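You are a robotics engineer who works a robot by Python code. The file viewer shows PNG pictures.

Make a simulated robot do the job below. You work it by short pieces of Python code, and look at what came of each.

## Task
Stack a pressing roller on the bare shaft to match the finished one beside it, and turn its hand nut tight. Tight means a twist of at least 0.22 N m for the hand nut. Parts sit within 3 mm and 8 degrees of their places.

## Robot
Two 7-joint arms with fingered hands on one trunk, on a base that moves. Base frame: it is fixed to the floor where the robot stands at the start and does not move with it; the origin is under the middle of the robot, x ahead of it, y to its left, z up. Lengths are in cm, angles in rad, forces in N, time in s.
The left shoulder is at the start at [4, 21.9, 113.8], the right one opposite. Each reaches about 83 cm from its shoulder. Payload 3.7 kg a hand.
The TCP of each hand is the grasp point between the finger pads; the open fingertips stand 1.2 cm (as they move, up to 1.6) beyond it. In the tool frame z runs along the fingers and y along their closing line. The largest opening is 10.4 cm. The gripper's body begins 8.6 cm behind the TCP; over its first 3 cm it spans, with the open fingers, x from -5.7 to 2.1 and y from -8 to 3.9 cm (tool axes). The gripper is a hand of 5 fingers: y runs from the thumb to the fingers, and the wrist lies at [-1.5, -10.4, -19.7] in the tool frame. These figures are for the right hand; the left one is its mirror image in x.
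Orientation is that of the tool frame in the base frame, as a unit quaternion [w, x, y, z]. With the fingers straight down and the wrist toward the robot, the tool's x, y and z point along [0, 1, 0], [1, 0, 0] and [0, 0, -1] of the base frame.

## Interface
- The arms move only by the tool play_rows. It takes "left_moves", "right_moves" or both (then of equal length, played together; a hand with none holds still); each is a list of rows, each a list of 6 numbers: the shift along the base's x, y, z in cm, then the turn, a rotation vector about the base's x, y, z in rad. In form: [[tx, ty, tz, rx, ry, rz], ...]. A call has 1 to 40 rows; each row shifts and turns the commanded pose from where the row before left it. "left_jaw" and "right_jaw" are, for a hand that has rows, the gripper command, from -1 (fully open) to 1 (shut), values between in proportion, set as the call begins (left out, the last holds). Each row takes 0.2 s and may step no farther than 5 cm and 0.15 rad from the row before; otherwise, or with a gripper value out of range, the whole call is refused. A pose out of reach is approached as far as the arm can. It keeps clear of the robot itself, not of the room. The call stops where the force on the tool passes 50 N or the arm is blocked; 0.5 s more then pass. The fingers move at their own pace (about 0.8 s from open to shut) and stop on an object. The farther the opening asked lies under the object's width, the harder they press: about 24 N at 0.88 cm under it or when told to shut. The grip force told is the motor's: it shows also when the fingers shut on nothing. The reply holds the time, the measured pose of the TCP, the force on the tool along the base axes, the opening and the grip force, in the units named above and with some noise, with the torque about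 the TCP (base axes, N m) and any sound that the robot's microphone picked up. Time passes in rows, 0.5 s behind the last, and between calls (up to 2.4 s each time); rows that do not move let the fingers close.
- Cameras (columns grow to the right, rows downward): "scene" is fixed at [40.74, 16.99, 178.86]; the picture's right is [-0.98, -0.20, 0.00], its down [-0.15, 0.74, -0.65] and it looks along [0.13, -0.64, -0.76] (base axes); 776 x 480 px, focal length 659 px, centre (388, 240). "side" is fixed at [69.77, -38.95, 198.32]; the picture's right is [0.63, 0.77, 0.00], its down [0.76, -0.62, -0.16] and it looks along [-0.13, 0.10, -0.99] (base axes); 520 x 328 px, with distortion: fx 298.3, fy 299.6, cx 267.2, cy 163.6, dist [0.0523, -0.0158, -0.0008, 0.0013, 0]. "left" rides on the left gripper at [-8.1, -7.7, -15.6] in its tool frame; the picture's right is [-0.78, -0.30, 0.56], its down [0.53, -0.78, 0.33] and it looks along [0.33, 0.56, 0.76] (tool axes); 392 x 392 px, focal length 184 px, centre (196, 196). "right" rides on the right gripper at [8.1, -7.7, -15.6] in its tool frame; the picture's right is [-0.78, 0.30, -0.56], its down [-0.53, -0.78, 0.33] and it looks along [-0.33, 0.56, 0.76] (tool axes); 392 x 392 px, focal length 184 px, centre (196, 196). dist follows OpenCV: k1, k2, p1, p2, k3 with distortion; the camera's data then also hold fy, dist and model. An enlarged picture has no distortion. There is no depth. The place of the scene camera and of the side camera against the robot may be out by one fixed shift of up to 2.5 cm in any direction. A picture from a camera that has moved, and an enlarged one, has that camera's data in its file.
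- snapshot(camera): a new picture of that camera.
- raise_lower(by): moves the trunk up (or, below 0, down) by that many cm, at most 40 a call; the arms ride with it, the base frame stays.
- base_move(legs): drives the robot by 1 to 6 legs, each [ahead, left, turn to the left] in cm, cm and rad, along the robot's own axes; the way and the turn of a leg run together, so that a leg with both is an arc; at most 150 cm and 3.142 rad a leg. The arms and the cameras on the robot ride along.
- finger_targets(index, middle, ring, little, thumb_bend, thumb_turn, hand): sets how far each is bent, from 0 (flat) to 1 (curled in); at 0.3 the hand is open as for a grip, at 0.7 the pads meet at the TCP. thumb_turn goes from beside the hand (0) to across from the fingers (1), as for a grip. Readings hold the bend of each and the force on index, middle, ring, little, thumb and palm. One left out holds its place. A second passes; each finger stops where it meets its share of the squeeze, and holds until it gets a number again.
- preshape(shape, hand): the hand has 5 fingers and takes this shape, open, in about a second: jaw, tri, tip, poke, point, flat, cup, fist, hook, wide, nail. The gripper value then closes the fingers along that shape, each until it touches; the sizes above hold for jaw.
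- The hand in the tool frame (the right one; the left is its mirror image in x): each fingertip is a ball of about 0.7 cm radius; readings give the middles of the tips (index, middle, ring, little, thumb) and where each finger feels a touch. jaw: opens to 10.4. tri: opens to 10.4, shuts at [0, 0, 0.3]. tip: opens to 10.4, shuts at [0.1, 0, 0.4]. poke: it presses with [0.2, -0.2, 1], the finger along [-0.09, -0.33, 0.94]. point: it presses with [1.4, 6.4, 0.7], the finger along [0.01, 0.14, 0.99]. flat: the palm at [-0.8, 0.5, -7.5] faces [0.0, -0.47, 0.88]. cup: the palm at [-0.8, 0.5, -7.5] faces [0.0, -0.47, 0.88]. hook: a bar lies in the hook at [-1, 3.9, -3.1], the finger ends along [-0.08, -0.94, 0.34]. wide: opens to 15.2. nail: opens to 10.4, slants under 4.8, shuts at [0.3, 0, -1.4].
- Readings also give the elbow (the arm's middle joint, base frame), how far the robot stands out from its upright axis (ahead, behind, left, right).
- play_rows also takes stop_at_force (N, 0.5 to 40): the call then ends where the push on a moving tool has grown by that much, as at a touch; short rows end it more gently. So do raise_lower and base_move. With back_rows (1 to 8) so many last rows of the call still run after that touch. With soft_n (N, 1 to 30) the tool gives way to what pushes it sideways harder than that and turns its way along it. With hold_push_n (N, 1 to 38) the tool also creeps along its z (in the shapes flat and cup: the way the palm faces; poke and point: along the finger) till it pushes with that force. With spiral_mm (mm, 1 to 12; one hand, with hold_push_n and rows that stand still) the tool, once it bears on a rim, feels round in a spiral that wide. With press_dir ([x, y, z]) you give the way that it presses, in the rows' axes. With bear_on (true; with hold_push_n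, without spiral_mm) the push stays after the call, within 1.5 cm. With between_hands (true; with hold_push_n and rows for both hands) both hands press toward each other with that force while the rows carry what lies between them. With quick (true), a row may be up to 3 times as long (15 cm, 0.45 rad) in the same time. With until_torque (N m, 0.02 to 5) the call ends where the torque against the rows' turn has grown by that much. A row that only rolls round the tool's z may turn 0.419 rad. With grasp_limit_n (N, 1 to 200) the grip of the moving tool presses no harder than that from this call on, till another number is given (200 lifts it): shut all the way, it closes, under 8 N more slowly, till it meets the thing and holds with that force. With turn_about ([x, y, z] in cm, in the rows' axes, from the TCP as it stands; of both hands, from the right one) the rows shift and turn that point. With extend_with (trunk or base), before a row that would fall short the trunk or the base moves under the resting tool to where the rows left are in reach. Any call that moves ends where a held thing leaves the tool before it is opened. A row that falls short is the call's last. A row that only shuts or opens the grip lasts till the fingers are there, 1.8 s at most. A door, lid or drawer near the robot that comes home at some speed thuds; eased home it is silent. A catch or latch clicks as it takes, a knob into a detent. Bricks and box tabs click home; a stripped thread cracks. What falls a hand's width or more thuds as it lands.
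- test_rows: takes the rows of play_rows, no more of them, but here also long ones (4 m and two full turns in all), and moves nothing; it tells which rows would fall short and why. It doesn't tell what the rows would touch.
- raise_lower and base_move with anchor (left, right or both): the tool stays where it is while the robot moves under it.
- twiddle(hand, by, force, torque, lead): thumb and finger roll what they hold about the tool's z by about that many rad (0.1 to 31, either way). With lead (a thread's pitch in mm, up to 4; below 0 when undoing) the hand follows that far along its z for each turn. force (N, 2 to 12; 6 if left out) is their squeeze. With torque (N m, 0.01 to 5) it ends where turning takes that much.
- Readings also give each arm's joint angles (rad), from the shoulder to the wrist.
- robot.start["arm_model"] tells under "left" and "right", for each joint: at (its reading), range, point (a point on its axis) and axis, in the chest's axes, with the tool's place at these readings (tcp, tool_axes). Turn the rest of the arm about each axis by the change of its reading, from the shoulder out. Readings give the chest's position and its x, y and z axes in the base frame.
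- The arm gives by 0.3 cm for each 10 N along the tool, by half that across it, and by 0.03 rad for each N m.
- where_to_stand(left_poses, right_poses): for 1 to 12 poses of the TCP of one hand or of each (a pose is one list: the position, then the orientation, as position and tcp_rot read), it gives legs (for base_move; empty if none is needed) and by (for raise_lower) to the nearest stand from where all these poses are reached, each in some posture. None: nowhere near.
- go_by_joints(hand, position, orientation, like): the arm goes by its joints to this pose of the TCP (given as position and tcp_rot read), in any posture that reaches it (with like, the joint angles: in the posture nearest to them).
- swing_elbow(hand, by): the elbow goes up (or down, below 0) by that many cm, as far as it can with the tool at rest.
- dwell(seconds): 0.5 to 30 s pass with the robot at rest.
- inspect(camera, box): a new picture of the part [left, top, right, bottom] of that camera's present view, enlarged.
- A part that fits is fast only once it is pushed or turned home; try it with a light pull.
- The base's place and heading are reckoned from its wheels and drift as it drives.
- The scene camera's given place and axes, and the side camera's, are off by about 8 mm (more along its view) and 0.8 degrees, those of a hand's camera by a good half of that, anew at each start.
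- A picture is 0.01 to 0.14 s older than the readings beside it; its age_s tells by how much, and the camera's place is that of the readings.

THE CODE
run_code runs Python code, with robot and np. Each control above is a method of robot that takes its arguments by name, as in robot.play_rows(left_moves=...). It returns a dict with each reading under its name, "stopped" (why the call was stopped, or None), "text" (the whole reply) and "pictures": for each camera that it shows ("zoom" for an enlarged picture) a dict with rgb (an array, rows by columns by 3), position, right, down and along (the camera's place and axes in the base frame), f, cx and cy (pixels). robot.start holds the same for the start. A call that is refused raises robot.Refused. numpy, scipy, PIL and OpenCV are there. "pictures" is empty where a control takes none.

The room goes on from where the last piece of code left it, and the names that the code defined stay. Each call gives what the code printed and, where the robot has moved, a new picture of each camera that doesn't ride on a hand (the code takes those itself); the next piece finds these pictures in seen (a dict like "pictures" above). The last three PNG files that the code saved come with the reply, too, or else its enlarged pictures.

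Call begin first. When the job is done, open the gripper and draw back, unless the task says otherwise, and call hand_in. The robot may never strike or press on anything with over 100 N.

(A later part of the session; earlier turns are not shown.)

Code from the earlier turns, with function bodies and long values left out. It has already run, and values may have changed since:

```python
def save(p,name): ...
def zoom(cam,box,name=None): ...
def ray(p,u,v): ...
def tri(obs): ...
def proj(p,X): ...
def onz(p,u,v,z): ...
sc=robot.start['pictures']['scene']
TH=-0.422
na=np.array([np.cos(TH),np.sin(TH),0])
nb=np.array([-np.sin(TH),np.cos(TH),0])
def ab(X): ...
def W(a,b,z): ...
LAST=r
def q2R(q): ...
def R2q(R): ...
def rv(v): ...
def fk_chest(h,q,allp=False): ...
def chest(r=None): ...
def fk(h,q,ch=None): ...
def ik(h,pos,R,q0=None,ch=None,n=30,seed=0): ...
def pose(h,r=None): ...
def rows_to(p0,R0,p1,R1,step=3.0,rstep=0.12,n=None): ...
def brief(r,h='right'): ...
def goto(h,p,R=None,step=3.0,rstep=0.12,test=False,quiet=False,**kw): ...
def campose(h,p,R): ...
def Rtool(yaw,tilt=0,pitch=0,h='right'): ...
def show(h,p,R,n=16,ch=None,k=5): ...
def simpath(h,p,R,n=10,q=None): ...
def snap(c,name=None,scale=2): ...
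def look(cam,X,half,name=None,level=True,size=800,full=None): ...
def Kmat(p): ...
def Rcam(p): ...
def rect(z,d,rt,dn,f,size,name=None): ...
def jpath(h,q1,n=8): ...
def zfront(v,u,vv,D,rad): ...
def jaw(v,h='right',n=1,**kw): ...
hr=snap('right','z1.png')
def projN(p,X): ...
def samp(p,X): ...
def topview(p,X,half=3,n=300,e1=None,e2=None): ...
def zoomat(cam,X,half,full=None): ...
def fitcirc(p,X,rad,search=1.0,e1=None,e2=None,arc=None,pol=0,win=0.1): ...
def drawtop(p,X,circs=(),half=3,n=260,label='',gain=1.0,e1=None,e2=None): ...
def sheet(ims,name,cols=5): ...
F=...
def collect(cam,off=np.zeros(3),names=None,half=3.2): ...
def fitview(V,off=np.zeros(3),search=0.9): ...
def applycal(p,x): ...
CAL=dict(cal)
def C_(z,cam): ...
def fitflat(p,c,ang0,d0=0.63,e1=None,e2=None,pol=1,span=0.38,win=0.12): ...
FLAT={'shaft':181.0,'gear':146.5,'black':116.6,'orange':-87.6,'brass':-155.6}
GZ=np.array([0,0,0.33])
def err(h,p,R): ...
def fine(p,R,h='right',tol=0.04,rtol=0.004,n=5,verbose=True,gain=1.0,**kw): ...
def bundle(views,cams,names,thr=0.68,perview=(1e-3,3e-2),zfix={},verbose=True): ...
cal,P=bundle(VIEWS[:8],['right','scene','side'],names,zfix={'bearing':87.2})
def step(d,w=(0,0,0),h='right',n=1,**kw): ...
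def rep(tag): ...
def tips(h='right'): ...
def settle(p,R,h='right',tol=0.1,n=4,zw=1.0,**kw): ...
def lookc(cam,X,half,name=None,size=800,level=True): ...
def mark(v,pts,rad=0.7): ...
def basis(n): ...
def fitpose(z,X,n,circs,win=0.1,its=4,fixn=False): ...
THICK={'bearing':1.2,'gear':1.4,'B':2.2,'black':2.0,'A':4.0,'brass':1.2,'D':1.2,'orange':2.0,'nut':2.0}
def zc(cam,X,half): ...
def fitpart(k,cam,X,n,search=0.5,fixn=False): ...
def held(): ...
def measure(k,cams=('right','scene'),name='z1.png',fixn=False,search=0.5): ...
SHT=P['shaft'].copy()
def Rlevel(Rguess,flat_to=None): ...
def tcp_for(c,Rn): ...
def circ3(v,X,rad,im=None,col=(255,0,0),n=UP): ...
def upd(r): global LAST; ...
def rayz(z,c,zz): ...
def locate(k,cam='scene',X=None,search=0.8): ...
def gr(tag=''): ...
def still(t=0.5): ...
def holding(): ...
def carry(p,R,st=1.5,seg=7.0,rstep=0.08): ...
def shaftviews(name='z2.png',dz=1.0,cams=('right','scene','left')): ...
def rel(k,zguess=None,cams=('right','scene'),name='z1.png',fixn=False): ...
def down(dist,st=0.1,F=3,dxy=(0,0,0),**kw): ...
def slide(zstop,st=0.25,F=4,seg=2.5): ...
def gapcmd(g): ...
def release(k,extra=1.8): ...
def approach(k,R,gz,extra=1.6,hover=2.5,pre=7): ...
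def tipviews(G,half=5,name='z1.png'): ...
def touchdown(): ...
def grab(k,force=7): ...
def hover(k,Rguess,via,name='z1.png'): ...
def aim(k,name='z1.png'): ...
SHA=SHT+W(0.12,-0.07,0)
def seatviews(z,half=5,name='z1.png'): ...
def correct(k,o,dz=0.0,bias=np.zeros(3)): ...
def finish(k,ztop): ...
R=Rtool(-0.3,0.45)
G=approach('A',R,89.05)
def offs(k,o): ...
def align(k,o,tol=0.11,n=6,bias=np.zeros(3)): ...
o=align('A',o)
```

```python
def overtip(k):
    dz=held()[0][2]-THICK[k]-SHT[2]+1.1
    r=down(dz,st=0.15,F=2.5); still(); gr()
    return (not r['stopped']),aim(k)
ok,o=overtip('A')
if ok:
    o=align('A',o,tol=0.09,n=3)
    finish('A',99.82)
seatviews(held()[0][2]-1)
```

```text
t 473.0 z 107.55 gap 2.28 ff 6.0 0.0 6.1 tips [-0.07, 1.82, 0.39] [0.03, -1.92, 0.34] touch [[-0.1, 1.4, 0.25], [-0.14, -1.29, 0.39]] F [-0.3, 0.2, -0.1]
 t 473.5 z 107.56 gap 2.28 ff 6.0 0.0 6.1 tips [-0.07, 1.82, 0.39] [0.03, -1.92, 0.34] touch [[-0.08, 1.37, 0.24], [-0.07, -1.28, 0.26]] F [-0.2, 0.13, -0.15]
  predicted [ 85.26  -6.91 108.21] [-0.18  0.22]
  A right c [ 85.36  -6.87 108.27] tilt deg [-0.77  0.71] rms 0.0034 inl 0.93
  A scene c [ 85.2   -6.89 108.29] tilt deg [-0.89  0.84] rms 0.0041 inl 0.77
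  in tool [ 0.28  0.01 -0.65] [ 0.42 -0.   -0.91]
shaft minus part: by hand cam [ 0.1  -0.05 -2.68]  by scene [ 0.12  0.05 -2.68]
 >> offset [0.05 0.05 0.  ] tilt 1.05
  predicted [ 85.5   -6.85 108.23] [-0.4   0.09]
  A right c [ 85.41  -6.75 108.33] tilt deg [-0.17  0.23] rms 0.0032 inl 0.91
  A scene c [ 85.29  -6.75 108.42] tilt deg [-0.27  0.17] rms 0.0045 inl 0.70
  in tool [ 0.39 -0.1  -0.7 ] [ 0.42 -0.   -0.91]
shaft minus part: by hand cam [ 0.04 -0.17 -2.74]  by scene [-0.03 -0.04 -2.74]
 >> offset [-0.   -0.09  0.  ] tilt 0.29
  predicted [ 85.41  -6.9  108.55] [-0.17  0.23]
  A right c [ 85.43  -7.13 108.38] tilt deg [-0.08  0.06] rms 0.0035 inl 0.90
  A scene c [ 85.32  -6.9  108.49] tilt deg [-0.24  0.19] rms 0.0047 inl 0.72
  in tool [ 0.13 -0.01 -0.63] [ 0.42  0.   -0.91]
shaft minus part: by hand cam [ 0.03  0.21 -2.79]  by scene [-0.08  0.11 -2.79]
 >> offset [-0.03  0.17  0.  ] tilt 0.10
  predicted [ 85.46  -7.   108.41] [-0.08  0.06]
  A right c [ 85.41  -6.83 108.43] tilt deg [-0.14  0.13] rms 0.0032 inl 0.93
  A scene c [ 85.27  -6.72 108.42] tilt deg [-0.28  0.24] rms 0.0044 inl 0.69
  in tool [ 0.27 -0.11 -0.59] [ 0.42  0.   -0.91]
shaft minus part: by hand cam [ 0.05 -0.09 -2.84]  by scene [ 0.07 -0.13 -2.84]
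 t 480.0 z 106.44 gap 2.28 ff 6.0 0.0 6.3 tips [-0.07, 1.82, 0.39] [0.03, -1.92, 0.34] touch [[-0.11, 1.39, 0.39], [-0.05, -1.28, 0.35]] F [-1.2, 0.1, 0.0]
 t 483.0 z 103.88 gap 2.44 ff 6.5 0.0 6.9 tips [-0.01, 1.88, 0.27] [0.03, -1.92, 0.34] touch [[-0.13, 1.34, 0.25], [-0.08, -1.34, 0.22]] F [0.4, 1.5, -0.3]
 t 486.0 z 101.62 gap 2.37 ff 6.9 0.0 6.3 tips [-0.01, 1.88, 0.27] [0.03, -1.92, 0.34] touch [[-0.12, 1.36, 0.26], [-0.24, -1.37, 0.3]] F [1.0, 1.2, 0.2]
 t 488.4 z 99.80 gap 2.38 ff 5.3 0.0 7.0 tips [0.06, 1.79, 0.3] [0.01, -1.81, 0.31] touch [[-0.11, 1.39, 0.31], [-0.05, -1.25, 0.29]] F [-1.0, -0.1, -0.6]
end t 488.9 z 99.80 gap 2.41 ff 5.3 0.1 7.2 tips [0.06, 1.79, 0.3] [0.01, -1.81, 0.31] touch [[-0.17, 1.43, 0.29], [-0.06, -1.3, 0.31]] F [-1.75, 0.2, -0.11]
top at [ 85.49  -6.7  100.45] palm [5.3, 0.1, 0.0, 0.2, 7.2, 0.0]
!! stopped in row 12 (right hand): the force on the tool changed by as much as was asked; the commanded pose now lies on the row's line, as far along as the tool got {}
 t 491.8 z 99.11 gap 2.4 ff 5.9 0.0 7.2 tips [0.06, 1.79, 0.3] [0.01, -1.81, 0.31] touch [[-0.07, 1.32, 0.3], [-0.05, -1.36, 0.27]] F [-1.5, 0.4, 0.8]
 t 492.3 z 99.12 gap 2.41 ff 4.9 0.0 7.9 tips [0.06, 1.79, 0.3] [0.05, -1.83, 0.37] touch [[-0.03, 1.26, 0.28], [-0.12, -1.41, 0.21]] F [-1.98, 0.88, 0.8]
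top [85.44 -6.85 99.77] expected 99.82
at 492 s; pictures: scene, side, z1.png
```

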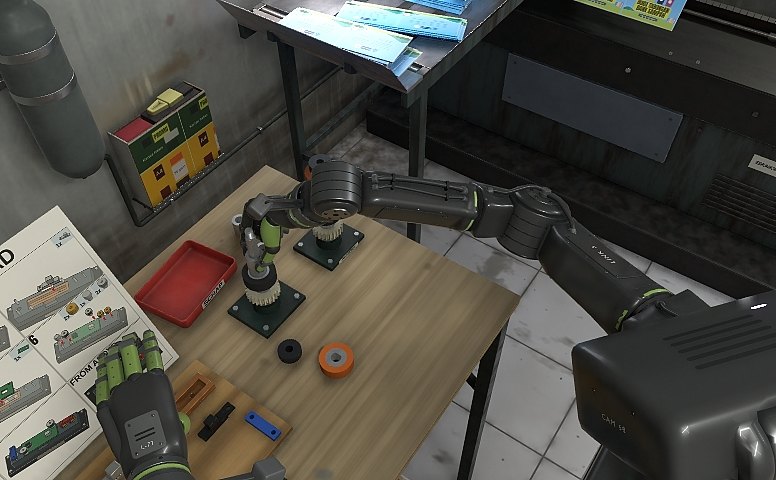

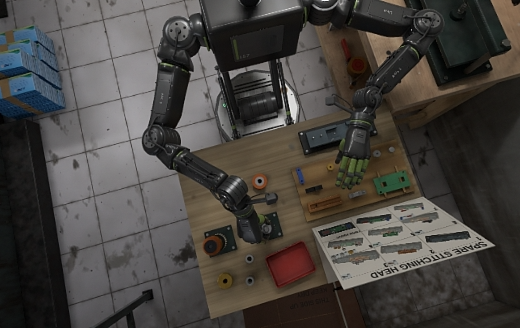

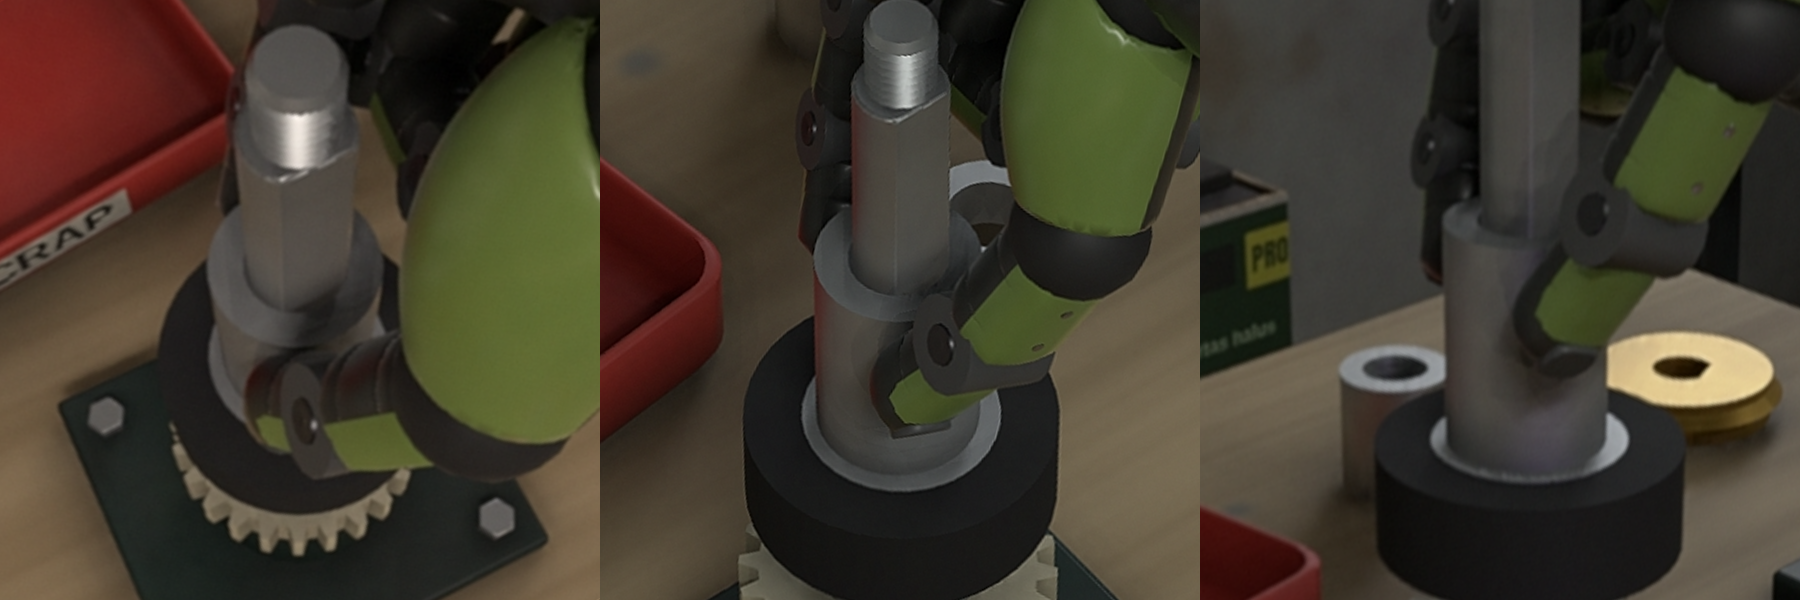

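```python
release('A')
goto('right',W(70,-14,112),Rtool(-0.3,0.45),quiet=True)
goto('right',W(60,-24,118),Rtool(0.0,0.3))
def chest_at(a,b,hd,z=113.5): return W(a,b,z)+0.45*np.array([np.cos(TH+hd),np.sin(TH+hd),0]), rv([0,0,TH+hd])
ch=chest_at(53,-65,1.3)
for nm,p,R in [('brass',W(99,-25.2,87.2),Rtool(1.55,0)),('brass place',W(85.3,-6.85,101),Rtool(1.14,0)),('hover',W(85.3,-6.85,109),Rtool(1.14,0)),('D',W(94.1,-15.3,87.2),Rtool(2.05,0.22)),('orange',W(68.75,-5.1,87.3),Rtool(2.3,0)),('orange place',W(85.3,-6.85,104),Rtool(0.7,0)),('nut',W(75.7,-1.95,87.5),Rtool(1.7,0))]:
    print(nm); show('right',p,R,n=10,ch=ch,k=3)
fs=C_(robot.snapshot(camera='side')['pictures']['side'],'side')
print('rail',[ab(onz(fs,*uv,zz)) for uv in [(40,125),(65,325)] for zz in (0,30)],'packs',ab(onz(fs,66,105,0)),ab(onz(fs,60,70,40)))
print('other table',ab(tri([(C_(sc,'scene'),408,95),(C_(hr,'right'),312,200)])[0]), 'leg',ab(onz(fs,150,295,0)))
```

```text
open t 494.1 z 98.99 gap 4.39 ff 0.0 0.0 0.0 tips [0.08, 2.97, 0.44] [-0.02, -3.06, 0.24] touch [] F [-0.7, 0.32, 0.41]
right t 500.1 ab [ 59.81 -23.96 118.02] F [0.5, 0.5, -0.1] T [0.0, -0.02, 0.03] gap 4.39 grip 0.1 ff [0.1, 0.1, 0.0, 0.0, 0.0, 0.0] q [1.515, 1.199, -0.625, 1.965, 1.634, -1.745, 0.867] elb [ 36.38 -46.16 114.63] stopped None
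    right joints allow a turn about the tool's z of : [2.269, -2.094]
brass
  marg 0.68 [ 0.45  0.91 -0.25  1.83  0.96 -1.32  0.13] elbow [101.77 -63.14  96.69] wrist [100.29 -35.68 106.92]
  marg 0.34 [ 1.92  1.21 -2.23  1.83 -1.86  0.63 -2.62] elbow [106.45 -62.6  116.82] wrist [100.29 -35.67 106.93]
  marg 0.24 [ 1.03  1.25 -1.13  1.83 -1.97  0.92 -2.77] elbow [106.35 -64.35 108.32] wrist [100.29 -35.67 106.93]
brass place
  marg 0.76 [ 1.78  0.5  -1.69  1.32 -1.93  1.25 -2.09] elbow [ 95.64 -43.08 119.5 ] wrist [ 82.3  -16.97 120.72]
  marg 0.61 [ 1.61  0.5  -1.39  1.32 -2.12  1.4  -2.16] elbow [ 95.7  -42.44 115.  ] wrist [ 82.3  -16.97 120.72]
  marg 0.33 [ 2.09  0.39 -2.23  1.32  1.57 -0.94  1.12] elbow [ 92.39 -43.73 127.31] wrist [ 82.31 -16.97 120.72]
hover
  marg 0.60 [ 1.85  0.46 -1.55  1.22 -1.9   1.4  -2.22] elbow [ 94.45 -42.77 121.82] wrist [ 82.3  -16.97 128.72]
  marg 0.18 [ 2.28  0.29 -2.39  1.22 -1.24  0.93 -2.22] elbow [ 89.03 -45.27 132.6 ] wrist [ 82.3  -16.97 128.73]
  marg 0.14 [ 1.32  0.09 -0.36  1.22  0.21 -1.86  0.42] elbow [ 85.48 -37.16 107.66] wrist [ 82.31 -16.97 128.72]
D
  marg 0.46 [ 0.88  0.51 -0.27  1.12  1.14 -1.54 -0.57] elbow [ 95.59 -48.6   97.31] wrist [104.04 -21.91 106.12]
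  marg 0.37 [ 1.05  0.73 -0.82  1.12 -1.58  1.27  2.63] elbow [100.35 -50.8  102.55] wrist [104.04 -21.91 106.12]
  marg 0.27 [ 1.75 -0.13  2.22  1.12 -1.39 -1.38 -1.72] elbow [ 81.14 -35.73 118.19] wrist [104.04 -21.91 106.12]
orange
  marg 0.41 [ 1.02  0.01 -0.54  1.03  0.8  -1.36 -0.49] elbow [ 81.84 -39.5   98.43] wrist [ 76.83 -11.89 107.02]
  marg 0.23 [ 1.15  0.15 -0.92  1.03 -2.02  1.18  2.78] elbow [ 86.14 -39.22 101.83] wrist [ 76.83 -11.88 107.02]
  marg 0.06 [ 1.85  0.05 -2.51  1.02 -0.21  0.49  2.33] elbow [ 83.73 -36.87 120.79] wrist [ 76.83 -11.88 107.02]
orange place
  marg 0.56 [ 1.92  0.34 -1.85  1.18 -1.85  1.45 -1.7 ] elbow [ 91.23 -41.06 123.46] wrist [ 78.28 -14.73 123.72]
  marg 0.40 [ 1.75  0.36 -1.53  1.18 -2.09  1.61 -1.77] elbow [ 92.   -40.23 118.99] wrist [ 78.28 -14.73 123.72]
  marg 0.38 [ 2.09  0.26 -2.18  1.18  1.56 -1.26  1.46] elbow [ 88.82 -41.79 127.96] wrist [ 78.28 -14.73 123.72]
nut
  marg 0.49 [ 1.05  0.09 -0.63  1.04  0.55 -1.26  0.11] elbow [ 84.17 -39.77  99.18] wrist [ 78.54 -12.12 107.22]
  marg 0.37 [ 1.71  0.22 -2.11  1.04 -1.5   0.61 -2.63] elbow [ 88.53 -37.98 116.83] wrist [ 78.54 -12.11 107.23]
  marg 0.35 [ 1.54  0.28 -1.75  1.04 -1.79  0.8  -2.65] elbow [ 90.09 -38.61 112.31] wrist [ 78.54 -12.11 107.23]
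rail [array([ -16.18, -139.67,    0.  ]), array([  -1.28, -119.26,   30.  ]), array([ 113.65, -140.78,   -0.  ]), array([ 108.72, -120.19,   30.  ])] packs [ -25.97 -120.58   -0.  ] [-25.43 -97.63  40.  ]
other table [106.07 -78.41  77.33] leg [109.82 -87.57   0.  ]
at 500 s; pictures: scene, side
```

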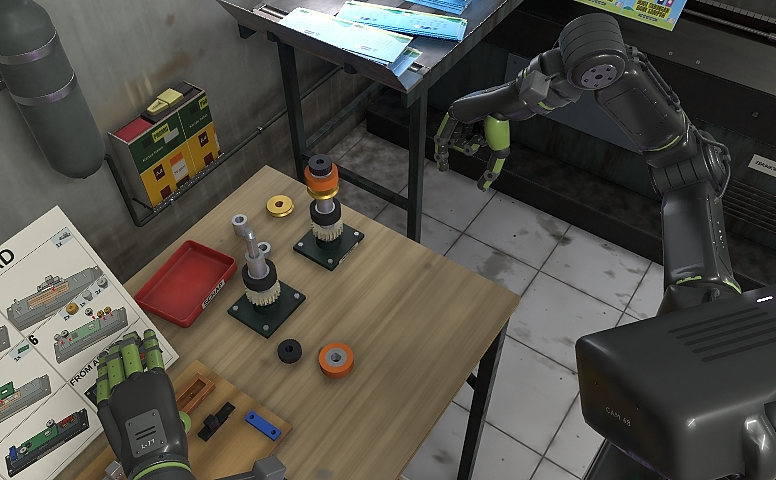

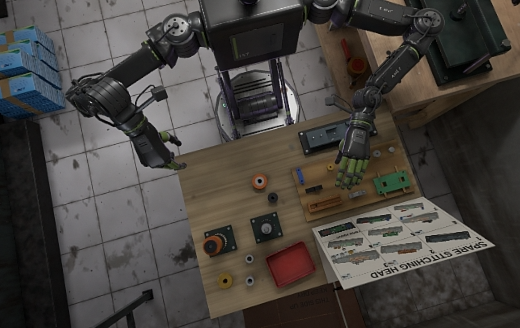

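```python
pL,RL=pose('left')
goto('left',pL+W(-3,0,12),RL)
def where():
    x,y,h=LAST['robot x, y, heading']; return ab(np.array([x,y,0]))[:2],h-TH
print(where(),LAST['stands out'])
r=upd(robot.base_move(legs=[[-2,-45,0]])); print(where(),r['stopped'])
r=upd(robot.base_move(legs=[[0,0,1.3]])); print(where(),r['stopped'])
```

```text
left t 501.6 ab [ 71.59  18.08 120.13] F [0.7, -0.7, -0.1] T [0.03, -0.02, -0.02] gap 10.38 grip 0.1 ff [0.1, 0.1, 0.0, 0.0, 0.0, 0.0] q [1.845, 1.105, -1.438, 2.135, 0.88, -0.656, 1.038] elb [ 38.73  54.54 118.37] stopped None
    left joints allow a turn about the tool's z of : [0.175, -2.269]
(array([19.09,  4.92]), 0.0020000000000000018) [58.5, 35.9, 56.0, 58.7]
(array([ 17.6 , -39.93]), -0.009000000000000008) None
(array([ 18.  , -39.88]), 1.274) None
at 508 s; pictures: scene, side
```

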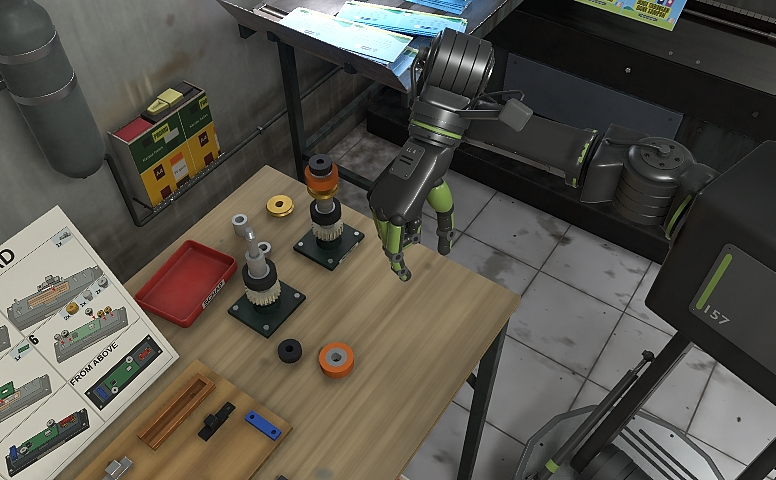

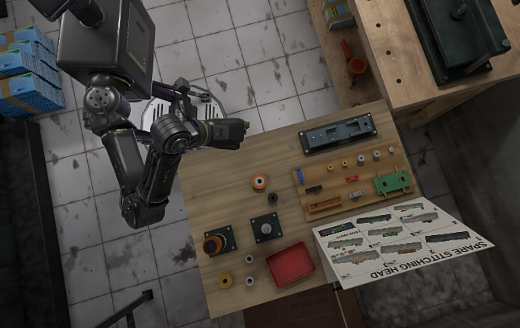

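```python
def drive_to(a,b,hd=None):
    (a0,b0),h0=where(); da,db=a-a0,b-b0
    r=upd(robot.base_move(legs=[[float(da*np.cos(h0)+db*np.sin(h0)),float(-da*np.sin(h0)+db*np.cos(h0)),0]])); print(where(),r['stopped'])
    if hd is not None and not r['stopped']:
        r=upd(robot.base_move(legs=[[0,0,float(hd-where()[1])]])); print(where(),r['stopped'])
    return r
r=drive_to(20,-66)
if not r['stopped']: r=drive_to(52,-66)
brief(LAST); brief(LAST,'left')
```

```text
(array([ 20.32, -65.36]), 1.272) None
(array([ 51.52, -66.36]), 1.275) None
right t 513.7 ab [ 90.86 -36.3  118.05] F [-0.7, 0.8, 0.4] T [-0.03, 0.02, 0.01] gap 4.39 grip 0.1 ff [0.1, 0.0, 0.0, 0.1, 0.1, 0.0] q [1.506, 1.204, -0.627, 1.97, 1.632, -1.74, 0.866] elb [105.15 -65.65 114.64] stopped None
left t 513.7 ab [ 54.09 -12.75 120.1 ] F [-0.3, -0.7, -1.1] T [-0.04, 0.01, 0.04] gap 10.38 grip 0.1 ff [0.0, 0.1, 0.0, 0.1, 0.0, 0.0] q [1.843, 1.105, -1.438, 2.135, 0.878, -0.656, 1.04] elb [  9.66 -33.65 118.79] stopped None
at 514 s; pictures: scene, side
```

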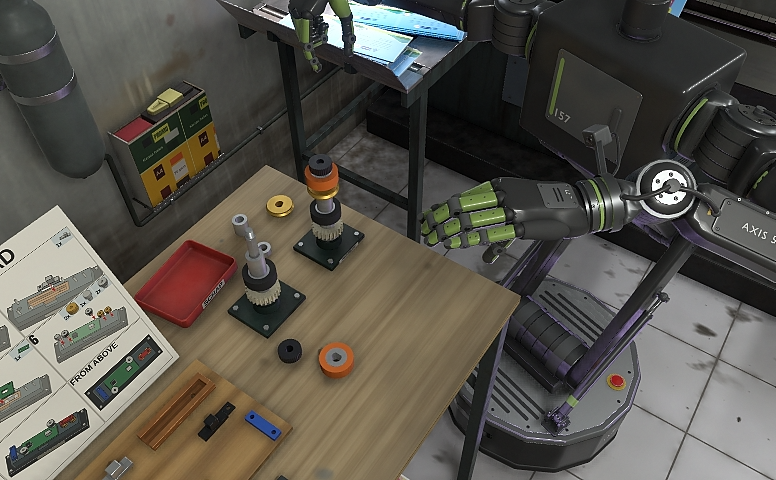

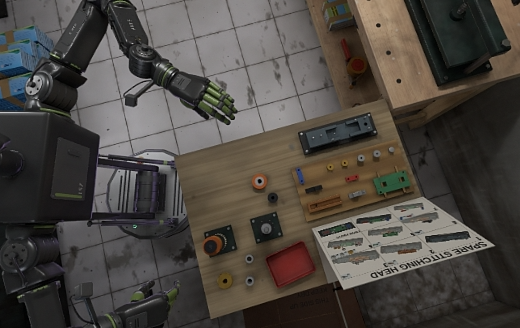

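```python
P0={k:v.copy() for k,v in P.items()}; FLAT0=dict(FLAT); SHT0=SHT.copy()
REG={'R':np.eye(3),'t':np.zeros(3),'ang':0.0}
def C_(z,cam):
    q=applycal(z,CAL[cam])
    if cam in('scene','side'):
        q['position']=REG['R']@q['position']+REG['t']
        for a in('right','down','along'): q[a]=REG['R']@q[a]
    return q
def survey(keys,search=2.0):
    out={}; ims=[]
    for k in keys:
        z=zc('right',P[k],search+2.0)
        if z is None: continue
        c,rr,rms,inl=fitcirc(z,P[k],F[k][1],search=search,pol=F[k][2])
        print(k,ab(c),'shift',ab(c-P[k]),'r %.3f inl %.2f'%(rr,inl))
        ims.append(drawtop(z,c,[(c,rr)],half=2.2,n=260,label=k,gain=1.4))
        if inl>0.72 and abs(rr/F[k][1]-1)<0.04: out[k]=c
    sheet(ims,'z1.png',len(ims)); return out
upd(robot.preshape(shape='tri',hand='right'))
t=goto('right',W(97,-26,114),Rtool(1.55,0.15),test=True)
goto('right',W(97,-26,114),Rtool(1.55,0.15)); still()
print(LAST['right_fingertips'])
S1=survey(['brass','D','C','pat','orange','nut'])
hr2=snap('right','z2.png')
```

```text
every row is in reach
right fingertips at the last pose, as now bent (base frame): [[79.5, -57.7, 113.8], [81.1, -58.5, 113.3], [80.5, -65.5, 118.9], [81.5, -66.1, 119.5], [75.3, -68.8, 113.7]]
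right t 516.5 ab [ 96.74 -26.06 113.91] F [0.3, 0.0, -0.3] T [-0.02, -0.02, -0.01] gap 9.56 grip 0.0 ff [0.0, 0.0, 0.0, 0.1, 0.1, 0.0] q [1.471, 0.977, -0.737, 1.539, 1.452, -1.66, 0.264] elb [103.42 -58.25 113.32] stopped None
    right joints allow a turn about the tool's z of : [2.269, -1.222]
[[0.84, 5.89, 0.14], [-0.92, 5.9, 0.37], [-2.45, -0.73, -5.47], [-3.58, -0.83, -6.2], [0.02, -5.94, 0.22]]
brass [ 99.26 -27.4   87.21] shift [ 0.23 -2.2   0.  ] r 0.824 inl 0.76
D [ 94.64 -17.4   87.21] shift [ 0.52 -2.08  0.  ] r 0.826 inl 1.00
C [ 99.   -18.7   89.11] shift [-1.91 -1.95  0.  ] r 0.828 inl 0.39
pat [ 86.   -25.55 106.27] shift [ 0.31 -1.71  0.  ] r 0.625 inl 0.65
orange [69.67 -6.48 88.01] shift [ 0.92 -1.34  0.  ] r 1.692 inl 1.00
nut [76.71 -3.54 88.02] shift [ 1.   -1.59  0.  ] r 0.622 inl 1.00
at 526 s; pictures: scene, side, z1.png, z2.png
```

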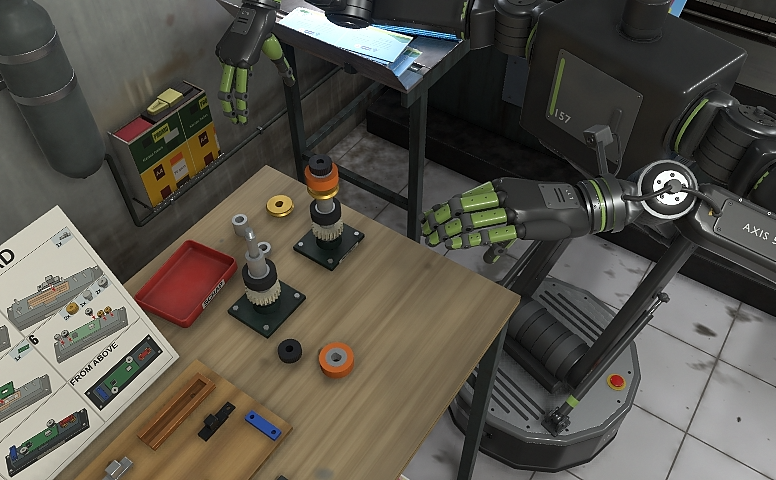

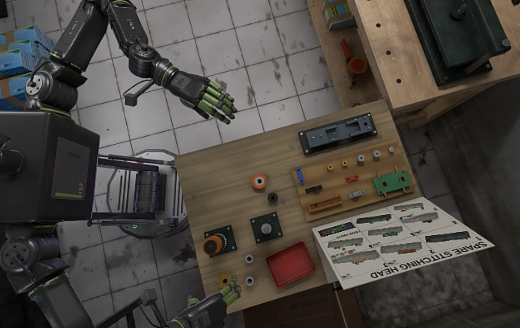

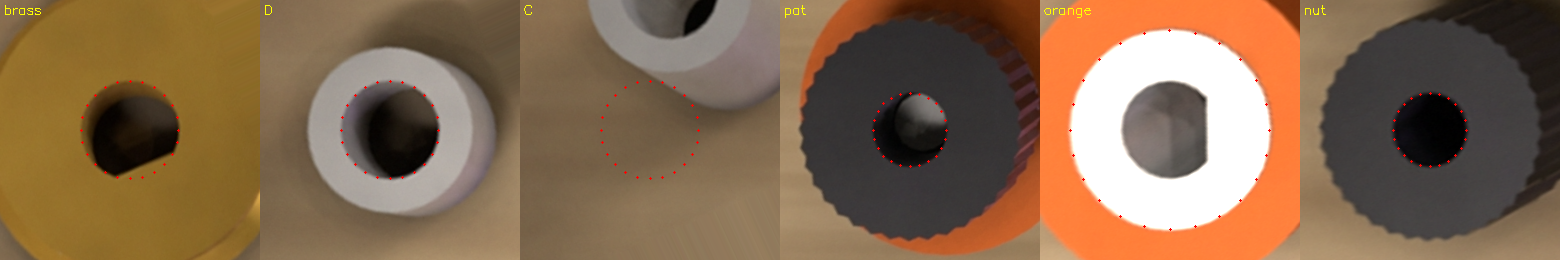

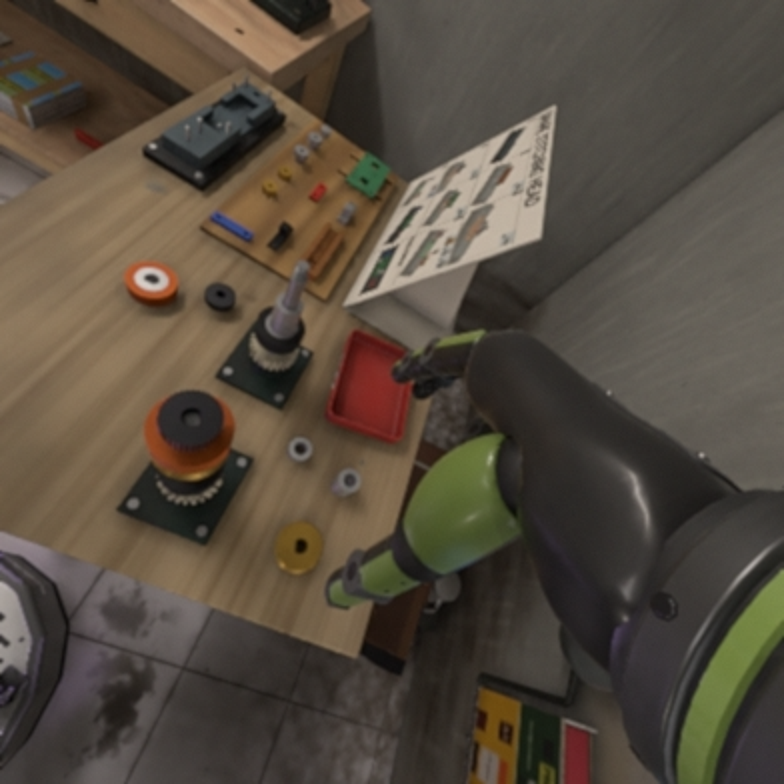

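```python
def register(S):
    ks=list(S); A=np.array([P0[k][:2] for k in ks]); B=np.array([S[k][:2] for k in ks])
    ca,cb=A.mean(0),B.mean(0); Hm=(A-ca).T@(B-cb); ang=np.arctan2(Hm[0,1]-Hm[1,0],Hm[0,0]+Hm[1,1])
    Rm=rv([0,0,ang]); t=np.r_[cb,0]-Rm@np.r_[ca,0]
    REG.update(R=Rm,t=t,ang=ang)
    for k in P0: P[k]=Rm@P0[k]+t
    for k in FLAT0: FLAT[k]=FLAT0[k]+np.degrees(ang)
    global SHT,SHA
    SHT=Rm@SHT0+t; SHA=SHT.copy()
    print('ang deg',np.degrees(ang),{k:np.round(ab(S[k]-P[k])[:2],2).tolist() for k in ks},'shaft',ab(SHT))
S1['pat']=W(86.0,-25.55,106.27)
register(S1)
R=Rtool(1.55,0.0,0.0)
G=P['brass'].copy(); G[2]=86.85
c,al=campose('right',G,R); print('camera at',ab(c),'pattern',ab(P['pat']),np.linalg.norm((c-P['pat'])[:2]))
t=goto('right',G-R@GZ,R,test=True); simpath('right',G-R@GZ,R,n=3)
goto('right',G-R@GZ+[0,0,14],R,step=2,right_jaw=gapcmd(7.2)); still()
S2=survey(['brass','D','C','orange','nut'],search=0.8)
print(LAST['right_fingertips'])
```

```text
ang deg -1.7255314692379635 {'brass': [-0.03, 0.01], 'D': [-0.04, -0.01], 'orange': [0.04, -0.04], 'nut': [0.03, -0.07], 'pat': [-0.0, 0.1]} shaft [ 86.16  -8.66 105.59]
camera at [ 91.04 -34.94 102.45] pattern [ 86.   -25.65 106.27] 10.561204787864641
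every row is in reach
right fingertips at the last pose, as now bent (base frame): [[81.3, -59.9, 87.0], [82.9, -60.7, 86.8], [81.4, -67.3, 92.7], [82.4, -67.9, 93.4], [77.0, -71.0, 87.0]]
   0.00 0.57 [ 1.24  1.11 -0.77  1.69  1.42 -1.44  0.24] [104.17 -62.5  110.2 ]
   0.00 0.75 [ 1.03  1.18 -0.83  1.77  1.33 -1.2   0.24] [104.36 -65.61 108.21]
   0.00 0.75 [ 0.86  1.19 -0.9   1.76  1.18 -0.98  0.25] [104.05 -67.02 106.26]
right t 530.9 ab [ 99.14 -26.97 101.29] F [-0.2, 1.2, 0.4] T [-0.04, -0.01, -0.01] gap 7.14 grip 0.1 ff [0.0, 0.0, 0.0, 0.0, 0.1, 0.1] q [1.196, 1.159, -0.831, 1.758, 1.333, -1.354, 0.237] elb [104.73 -64.34 109.77] stopped None
    right joints allow a turn about the tool's z of : [2.967, -1.745]
brass [ 99.22 -27.29  87.21] shift [-0.08  0.11  0.  ] r 0.829 inl 0.76
D [ 94.58 -17.28  87.21] shift [-0.1  0.1  0. ] r 0.830 inl 1.00
C [101.32 -18.91  89.11] shift [-0.1   0.12  0.  ] r 0.832 inl 0.91
orange [69.57 -6.41 88.01] shift [-0.06  0.04  0.  ] r 1.692 inl 1.00
nut [76.61 -3.45 88.02] shift [-0.07  0.02  0.  ] r 0.626 inl 1.00
[[0.94, 4.24, 0.45], [-0.83, 4.36, 0.44], [-2.45, -0.73, -5.47], [-3.58, -0.83, -6.2], [-0.04, -4.35, 0.31]]
at 531 s; pictures: scene, side, z1.png
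```

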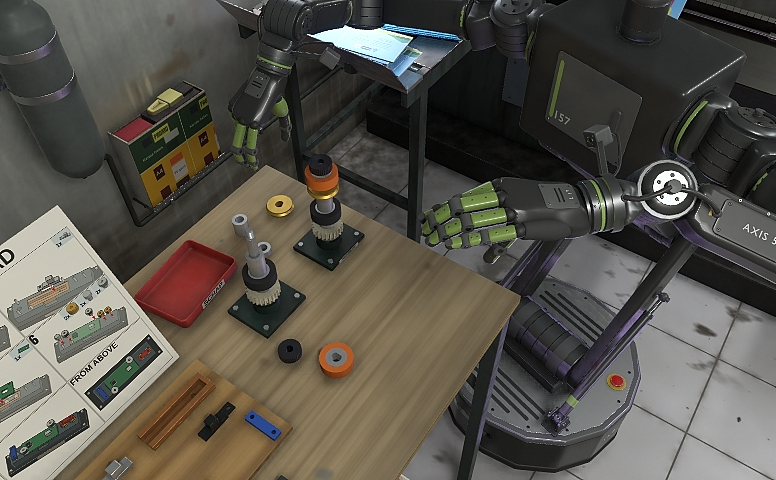

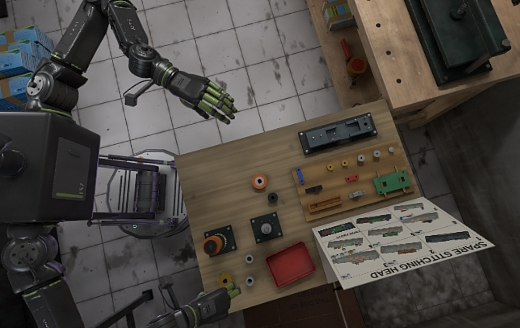

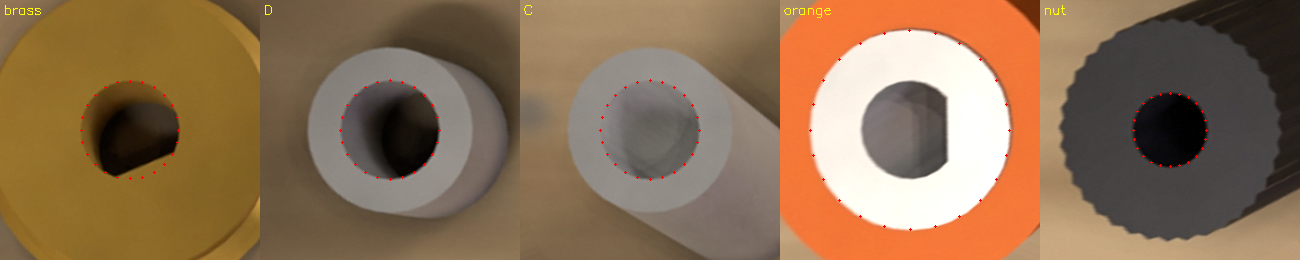

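```python
register(S2)
def tips3():
    p_,R_=pose('right'); t=LAST['right_fingertips']; return [p_+R_@np.array(t[i]) for i in (0,1,4)]
R=Rtool(1.55,0.0,-0.01)
G=approach('brass',R,86.85,extra=1.3,pre=8)
r=upd(robot.play_rows(right_moves=[[0]*6]*6,hold_push_n=2.5)); gr('down'); print([ab(t) for t in tips3()]); brief(LAST)
a=lookc('right',G,5,size=600); b=lookc('scene',G,5,size=600)
sheet([mark(a,tips3()),mark(b,tips3())],'z1.png',2)
```

```text
ang deg -1.6277030068848886 {'brass': [-0.02, 0.02], 'D': [-0.02, 0.01], 'C': [-0.03, 0.02], 'orange': [0.04, -0.01], 'nut': [0.03, -0.04]} shaft [ 86.06  -8.58 105.59]
   err [0.08, -0.04, -0.04] [-0.0056, 0.0015, 0.0006]
  brass right c [ 99.28 -27.36  87.17] tilt deg [0. 0.] rms 0.0046 inl 0.66
located [ 99.27 -27.37  87.2 ] was [ 99.24 -27.31  87.21]
   err [0.01, 0.01, 0.01] [0.0042, -0.0007, 0.001]
down t 539.7 z 87.16 gap 6.6 ff 0.0 3.1 0.0 tips [0.94, 4.07, 0.39] [0.02, -4.17, 0.19] touch [[-1.09, 4.02, 1.26]] F [0.26, -0.18, 1.05]
[array([ 98.43, -23.33,  86.73]), array([100.14, -23.36,  86.83]), array([ 99.17, -31.58,  87.01])]
right t 539.7 ab [ 99.28 -27.41  87.16] F [1.4, 0.1, 2.6] T [0.08, -0.09, -0.01] gap 6.6 grip 0.0 ff [0.0, 3.1, 0.1, 0.0, 0.0, 0.0] q [0.881, 1.189, -0.911, 1.768, 1.18, -1.004, 0.26] elb [104.1  -67.   106.16] stopped None
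    left_mean force : [0.06, 0.13, 0.05]
    right_mean force : [0.26, -0.18, 1.05]
    right_touch : [None, [-1.09, 4.02, 1.26], None, None, None]
    right joints allow a turn about the tool's z of : [2.967, -2.793]
at 540 s; pictures: scene, side, z1.png
```

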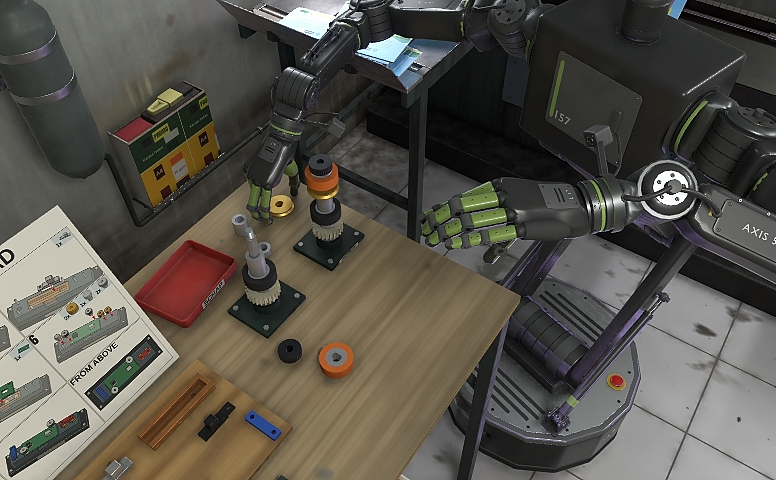

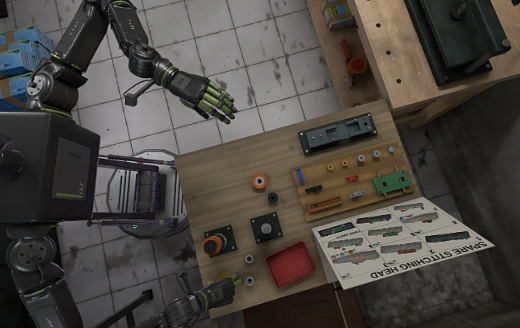

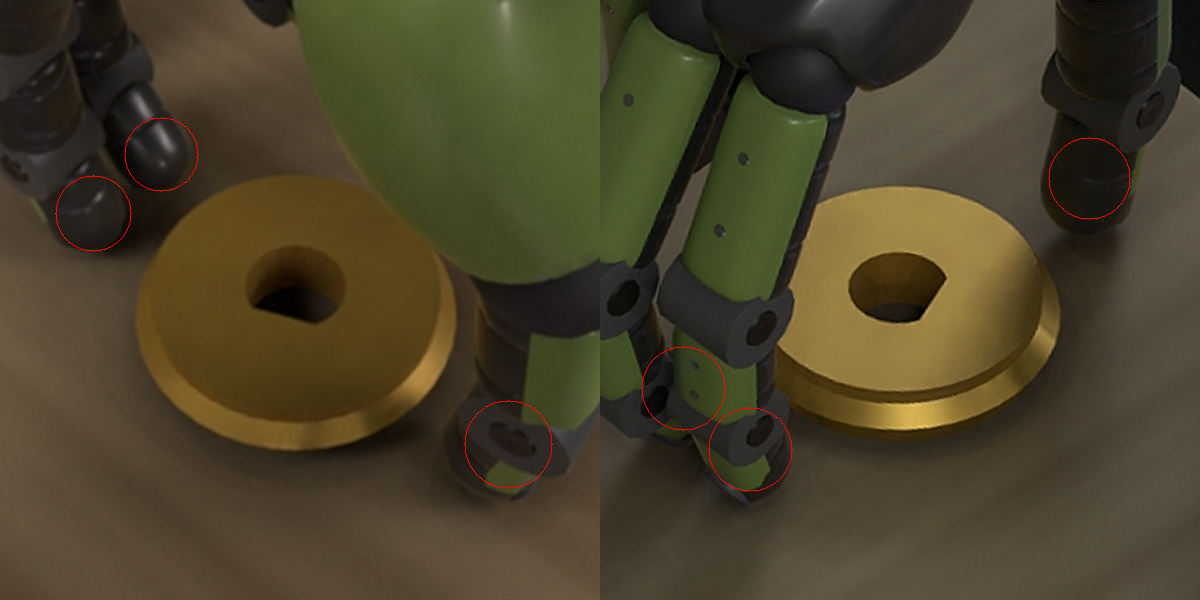

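```python
p0,R0=pose('right')
step([0,0,-0.12],R0[:,0]*(-0.032)); gr()
r=upd(robot.play_rows(right_moves=[[0]*6]*4,hold_push_n=3)); gr('down'); print([ab(t) for t in tips3()])
o=grab('brass',force=8)
for i in range(2):
    still(3); gr(); o=measure('brass',cams=['right'])
print(LAST['right_fingertips'])
```

```text
t 540.3 z 87.24 gap 6.57 ff 0.1 0.0 5.1 tips [0.94, 4.07, 0.39] [0.02, -4.17, 0.19] touch [[0.28, -4.7, 1.15]] F [0.5, 0.7, 5.5]
down t 541.6 z 87.29 gap 6.82 ff 0.1 0.0 4.3 tips [0.94, 4.07, 0.39] [-0.03, -4.07, 0.32] touch [[0.4, -4.63, 1.18]] F [0.37, 0.12, 3.86]
[array([ 98.35, -23.24,  86.97]), array([100.13, -23.24,  87.06]), array([ 99.23, -31.39,  86.89])]
shut t 543.8 z 87.19 gap 4.39 ff 4.1 2.4 10.8 tips [0.96, 2.43, 0.45] [-0.11, -3.54, 0.28] touch [[0.87, 2.02, 0.44], [-0.67, 2.14, 0.32], [0.26, -3.47, 0.69]] F [-0.45, -1.02, 3.99]
  predicted [ 99.27 -27.37  87.2 ] [-0. -0.]
  brass right c [ 99.25 -27.75  87.16] tilt deg [0.28 0.12] rms 0.0042 inl 0.67
  flat -156.7 d 0.633 q 1.00
  in tool [-0.05 -0.45  0.02] [-0.01  0.02 -1.  ]
lift t 545.5 z 87.72 gap 4.33 ff 5.0 3.0 7.7 tips [0.96, 2.43, 0.45] [-0.11, -3.54, 0.28] touch [[0.78, 2.01, 0.41], [-0.73, 2.24, 0.28], [-0.04, -3.0, 0.28]] F [0.9, -0.2, -1.6]
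hold t 547.0 z 87.74 gap 4.33 ff 4.9 2.9 7.7 tips [0.96, 2.43, 0.45] [-0.11, -3.54, 0.28] touch [[0.79, 2.12, 0.37], [-0.64, 2.22, 0.31], [0.06, -2.97, 0.35]] F [0.0, 0.0, -1.71]
  predicted [ 99.34 -27.8   87.71] [ 0.33 -0.11]
  brass right c [ 99.23 -27.59  87.68] tilt deg [ 1.01 -0.23] rms 0.0048 inl 0.68
  flat -157.2 d 0.633 q 1.00
  brass scene c [ 99.06 -27.31  87.91] tilt deg [ 0.81 -0.56] rms 0.0043 inl 0.68
  in tool [ 0.07 -0.24  0.06] [-0.02  0.02 -1.  ]
 t 550.0 z 87.74 gap 4.33 ff 4.9 3.1 7.7 tips [0.96, 2.43, 0.45] [-0.11, -3.54, 0.28] touch [[0.78, 2.06, 0.35], [-0.64, 2.19, 0.3], [0.02, -2.88, 0.36]] F [-0.08, 0.29, -1.83]
  predicted [ 99.23 -27.59  87.68] [ 1.01 -0.23]
  brass right c [ 99.23 -27.59  87.68] tilt deg [ 1.13 -0.18] rms 0.0047 inl 0.71
  flat -157.2 d 0.634 q 1.00
  in tool [ 0.07 -0.25  0.05] [-0.02  0.02 -1.  ]
 t 553.0 z 87.74 gap 4.33 ff 4.9 3.0 7.6 tips [0.96, 2.43, 0.45] [-0.11, -3.54, 0.28] touch [[0.81, 2.0, 0.47], [-0.71, 2.23, 0.29], [-0.04, -2.88, 0.29]] F [0.0, 0.09, -1.78]
  predicted [ 99.23 -27.59  87.68] [ 1.13 -0.18]
  brass right c [ 99.23 -27.59  87.67] tilt deg [ 1.05 -0.2 ] rms 0.0048 inl 0.71
  flat -157.2 d 0.634 q 1.00
  in tool [ 0.07 -0.24  0.06] [-0.02  0.02 -1.  ]
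[[0.96, 2.43, 0.45], [-0.91, 2.68, 0.3], [-2.56, -0.34, -6.49], [-3.67, -0.63, -7.04], [-0.11, -3.54, 0.28]]
at 553 s; pictures: scene, side, z1.png
```

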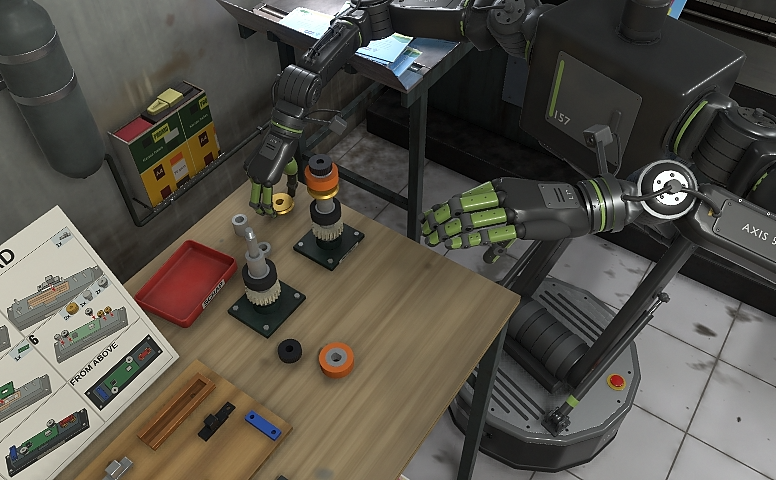

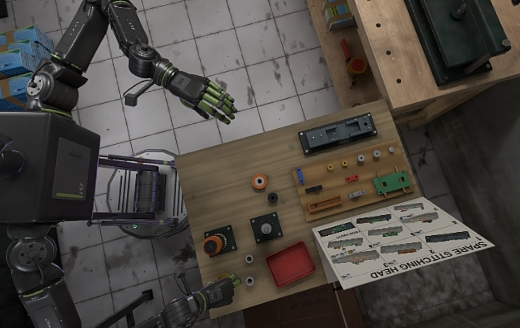

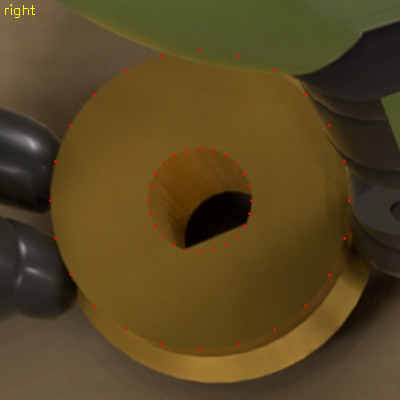

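```python
for i in range(2):
    step([0,0,1.5]); step([0,0,-1.5]); 
step(W(1.5,0,0.2)); step(W(-1.5,0,0)); still(); gr(); o=measure('brass',cams=['right'])
Rp=Rlevel(pose('right')[1],FLAT['shaft']); print(np.degrees(np.arctan2(Rp[:,1]@nb,Rp[:,1]@na)))
simpath('right',tcp_for(SHA+[0,0,2.5],Rp),Rp,n=4)
```

```text
t 557.3 z 87.98 gap 4.3 ff 4.9 3.1 7.9 tips [0.96, 2.43, 0.45] [-0.1, -3.4, 0.33] touch [[0.82, 2.02, 0.41], [-0.71, 2.22, 0.41], [0.06, -2.87, 0.31]] F [-0.12, 0.31, -1.99]
  predicted [ 99.21 -27.62  87.91] [ 1.05 -0.19]
  brass right c [ 99.48 -27.59  88.01] tilt deg [1.82 0.15] rms 0.0060 inl 0.71
  flat -157.1 d 0.635 q 1.00
  in tool [-0.2  -0.21 -0.03] [-0.03  0.03 -1.  ]
65.27986936806701
   0.00 0.75 [ 1.05  1.02 -0.9   1.76  1.05 -1.22  0.46] [103.13 -61.2  105.68]
   0.00 0.59 [ 1.23  0.82 -0.94  1.66  0.95 -1.42  0.6 ] [100.8  -54.4  106.94]
   0.00 0.46 [ 1.39  0.6  -0.98  1.47  0.88 -1.55  0.69] [ 97.05 -48.12 109.89]
   0.00 0.40 [ 1.56  0.37 -1.03  1.18  0.81 -1.6   0.73] [ 91.64 -42.98 114.19]
at 557 s; pictures: scene, side, z1.png
```

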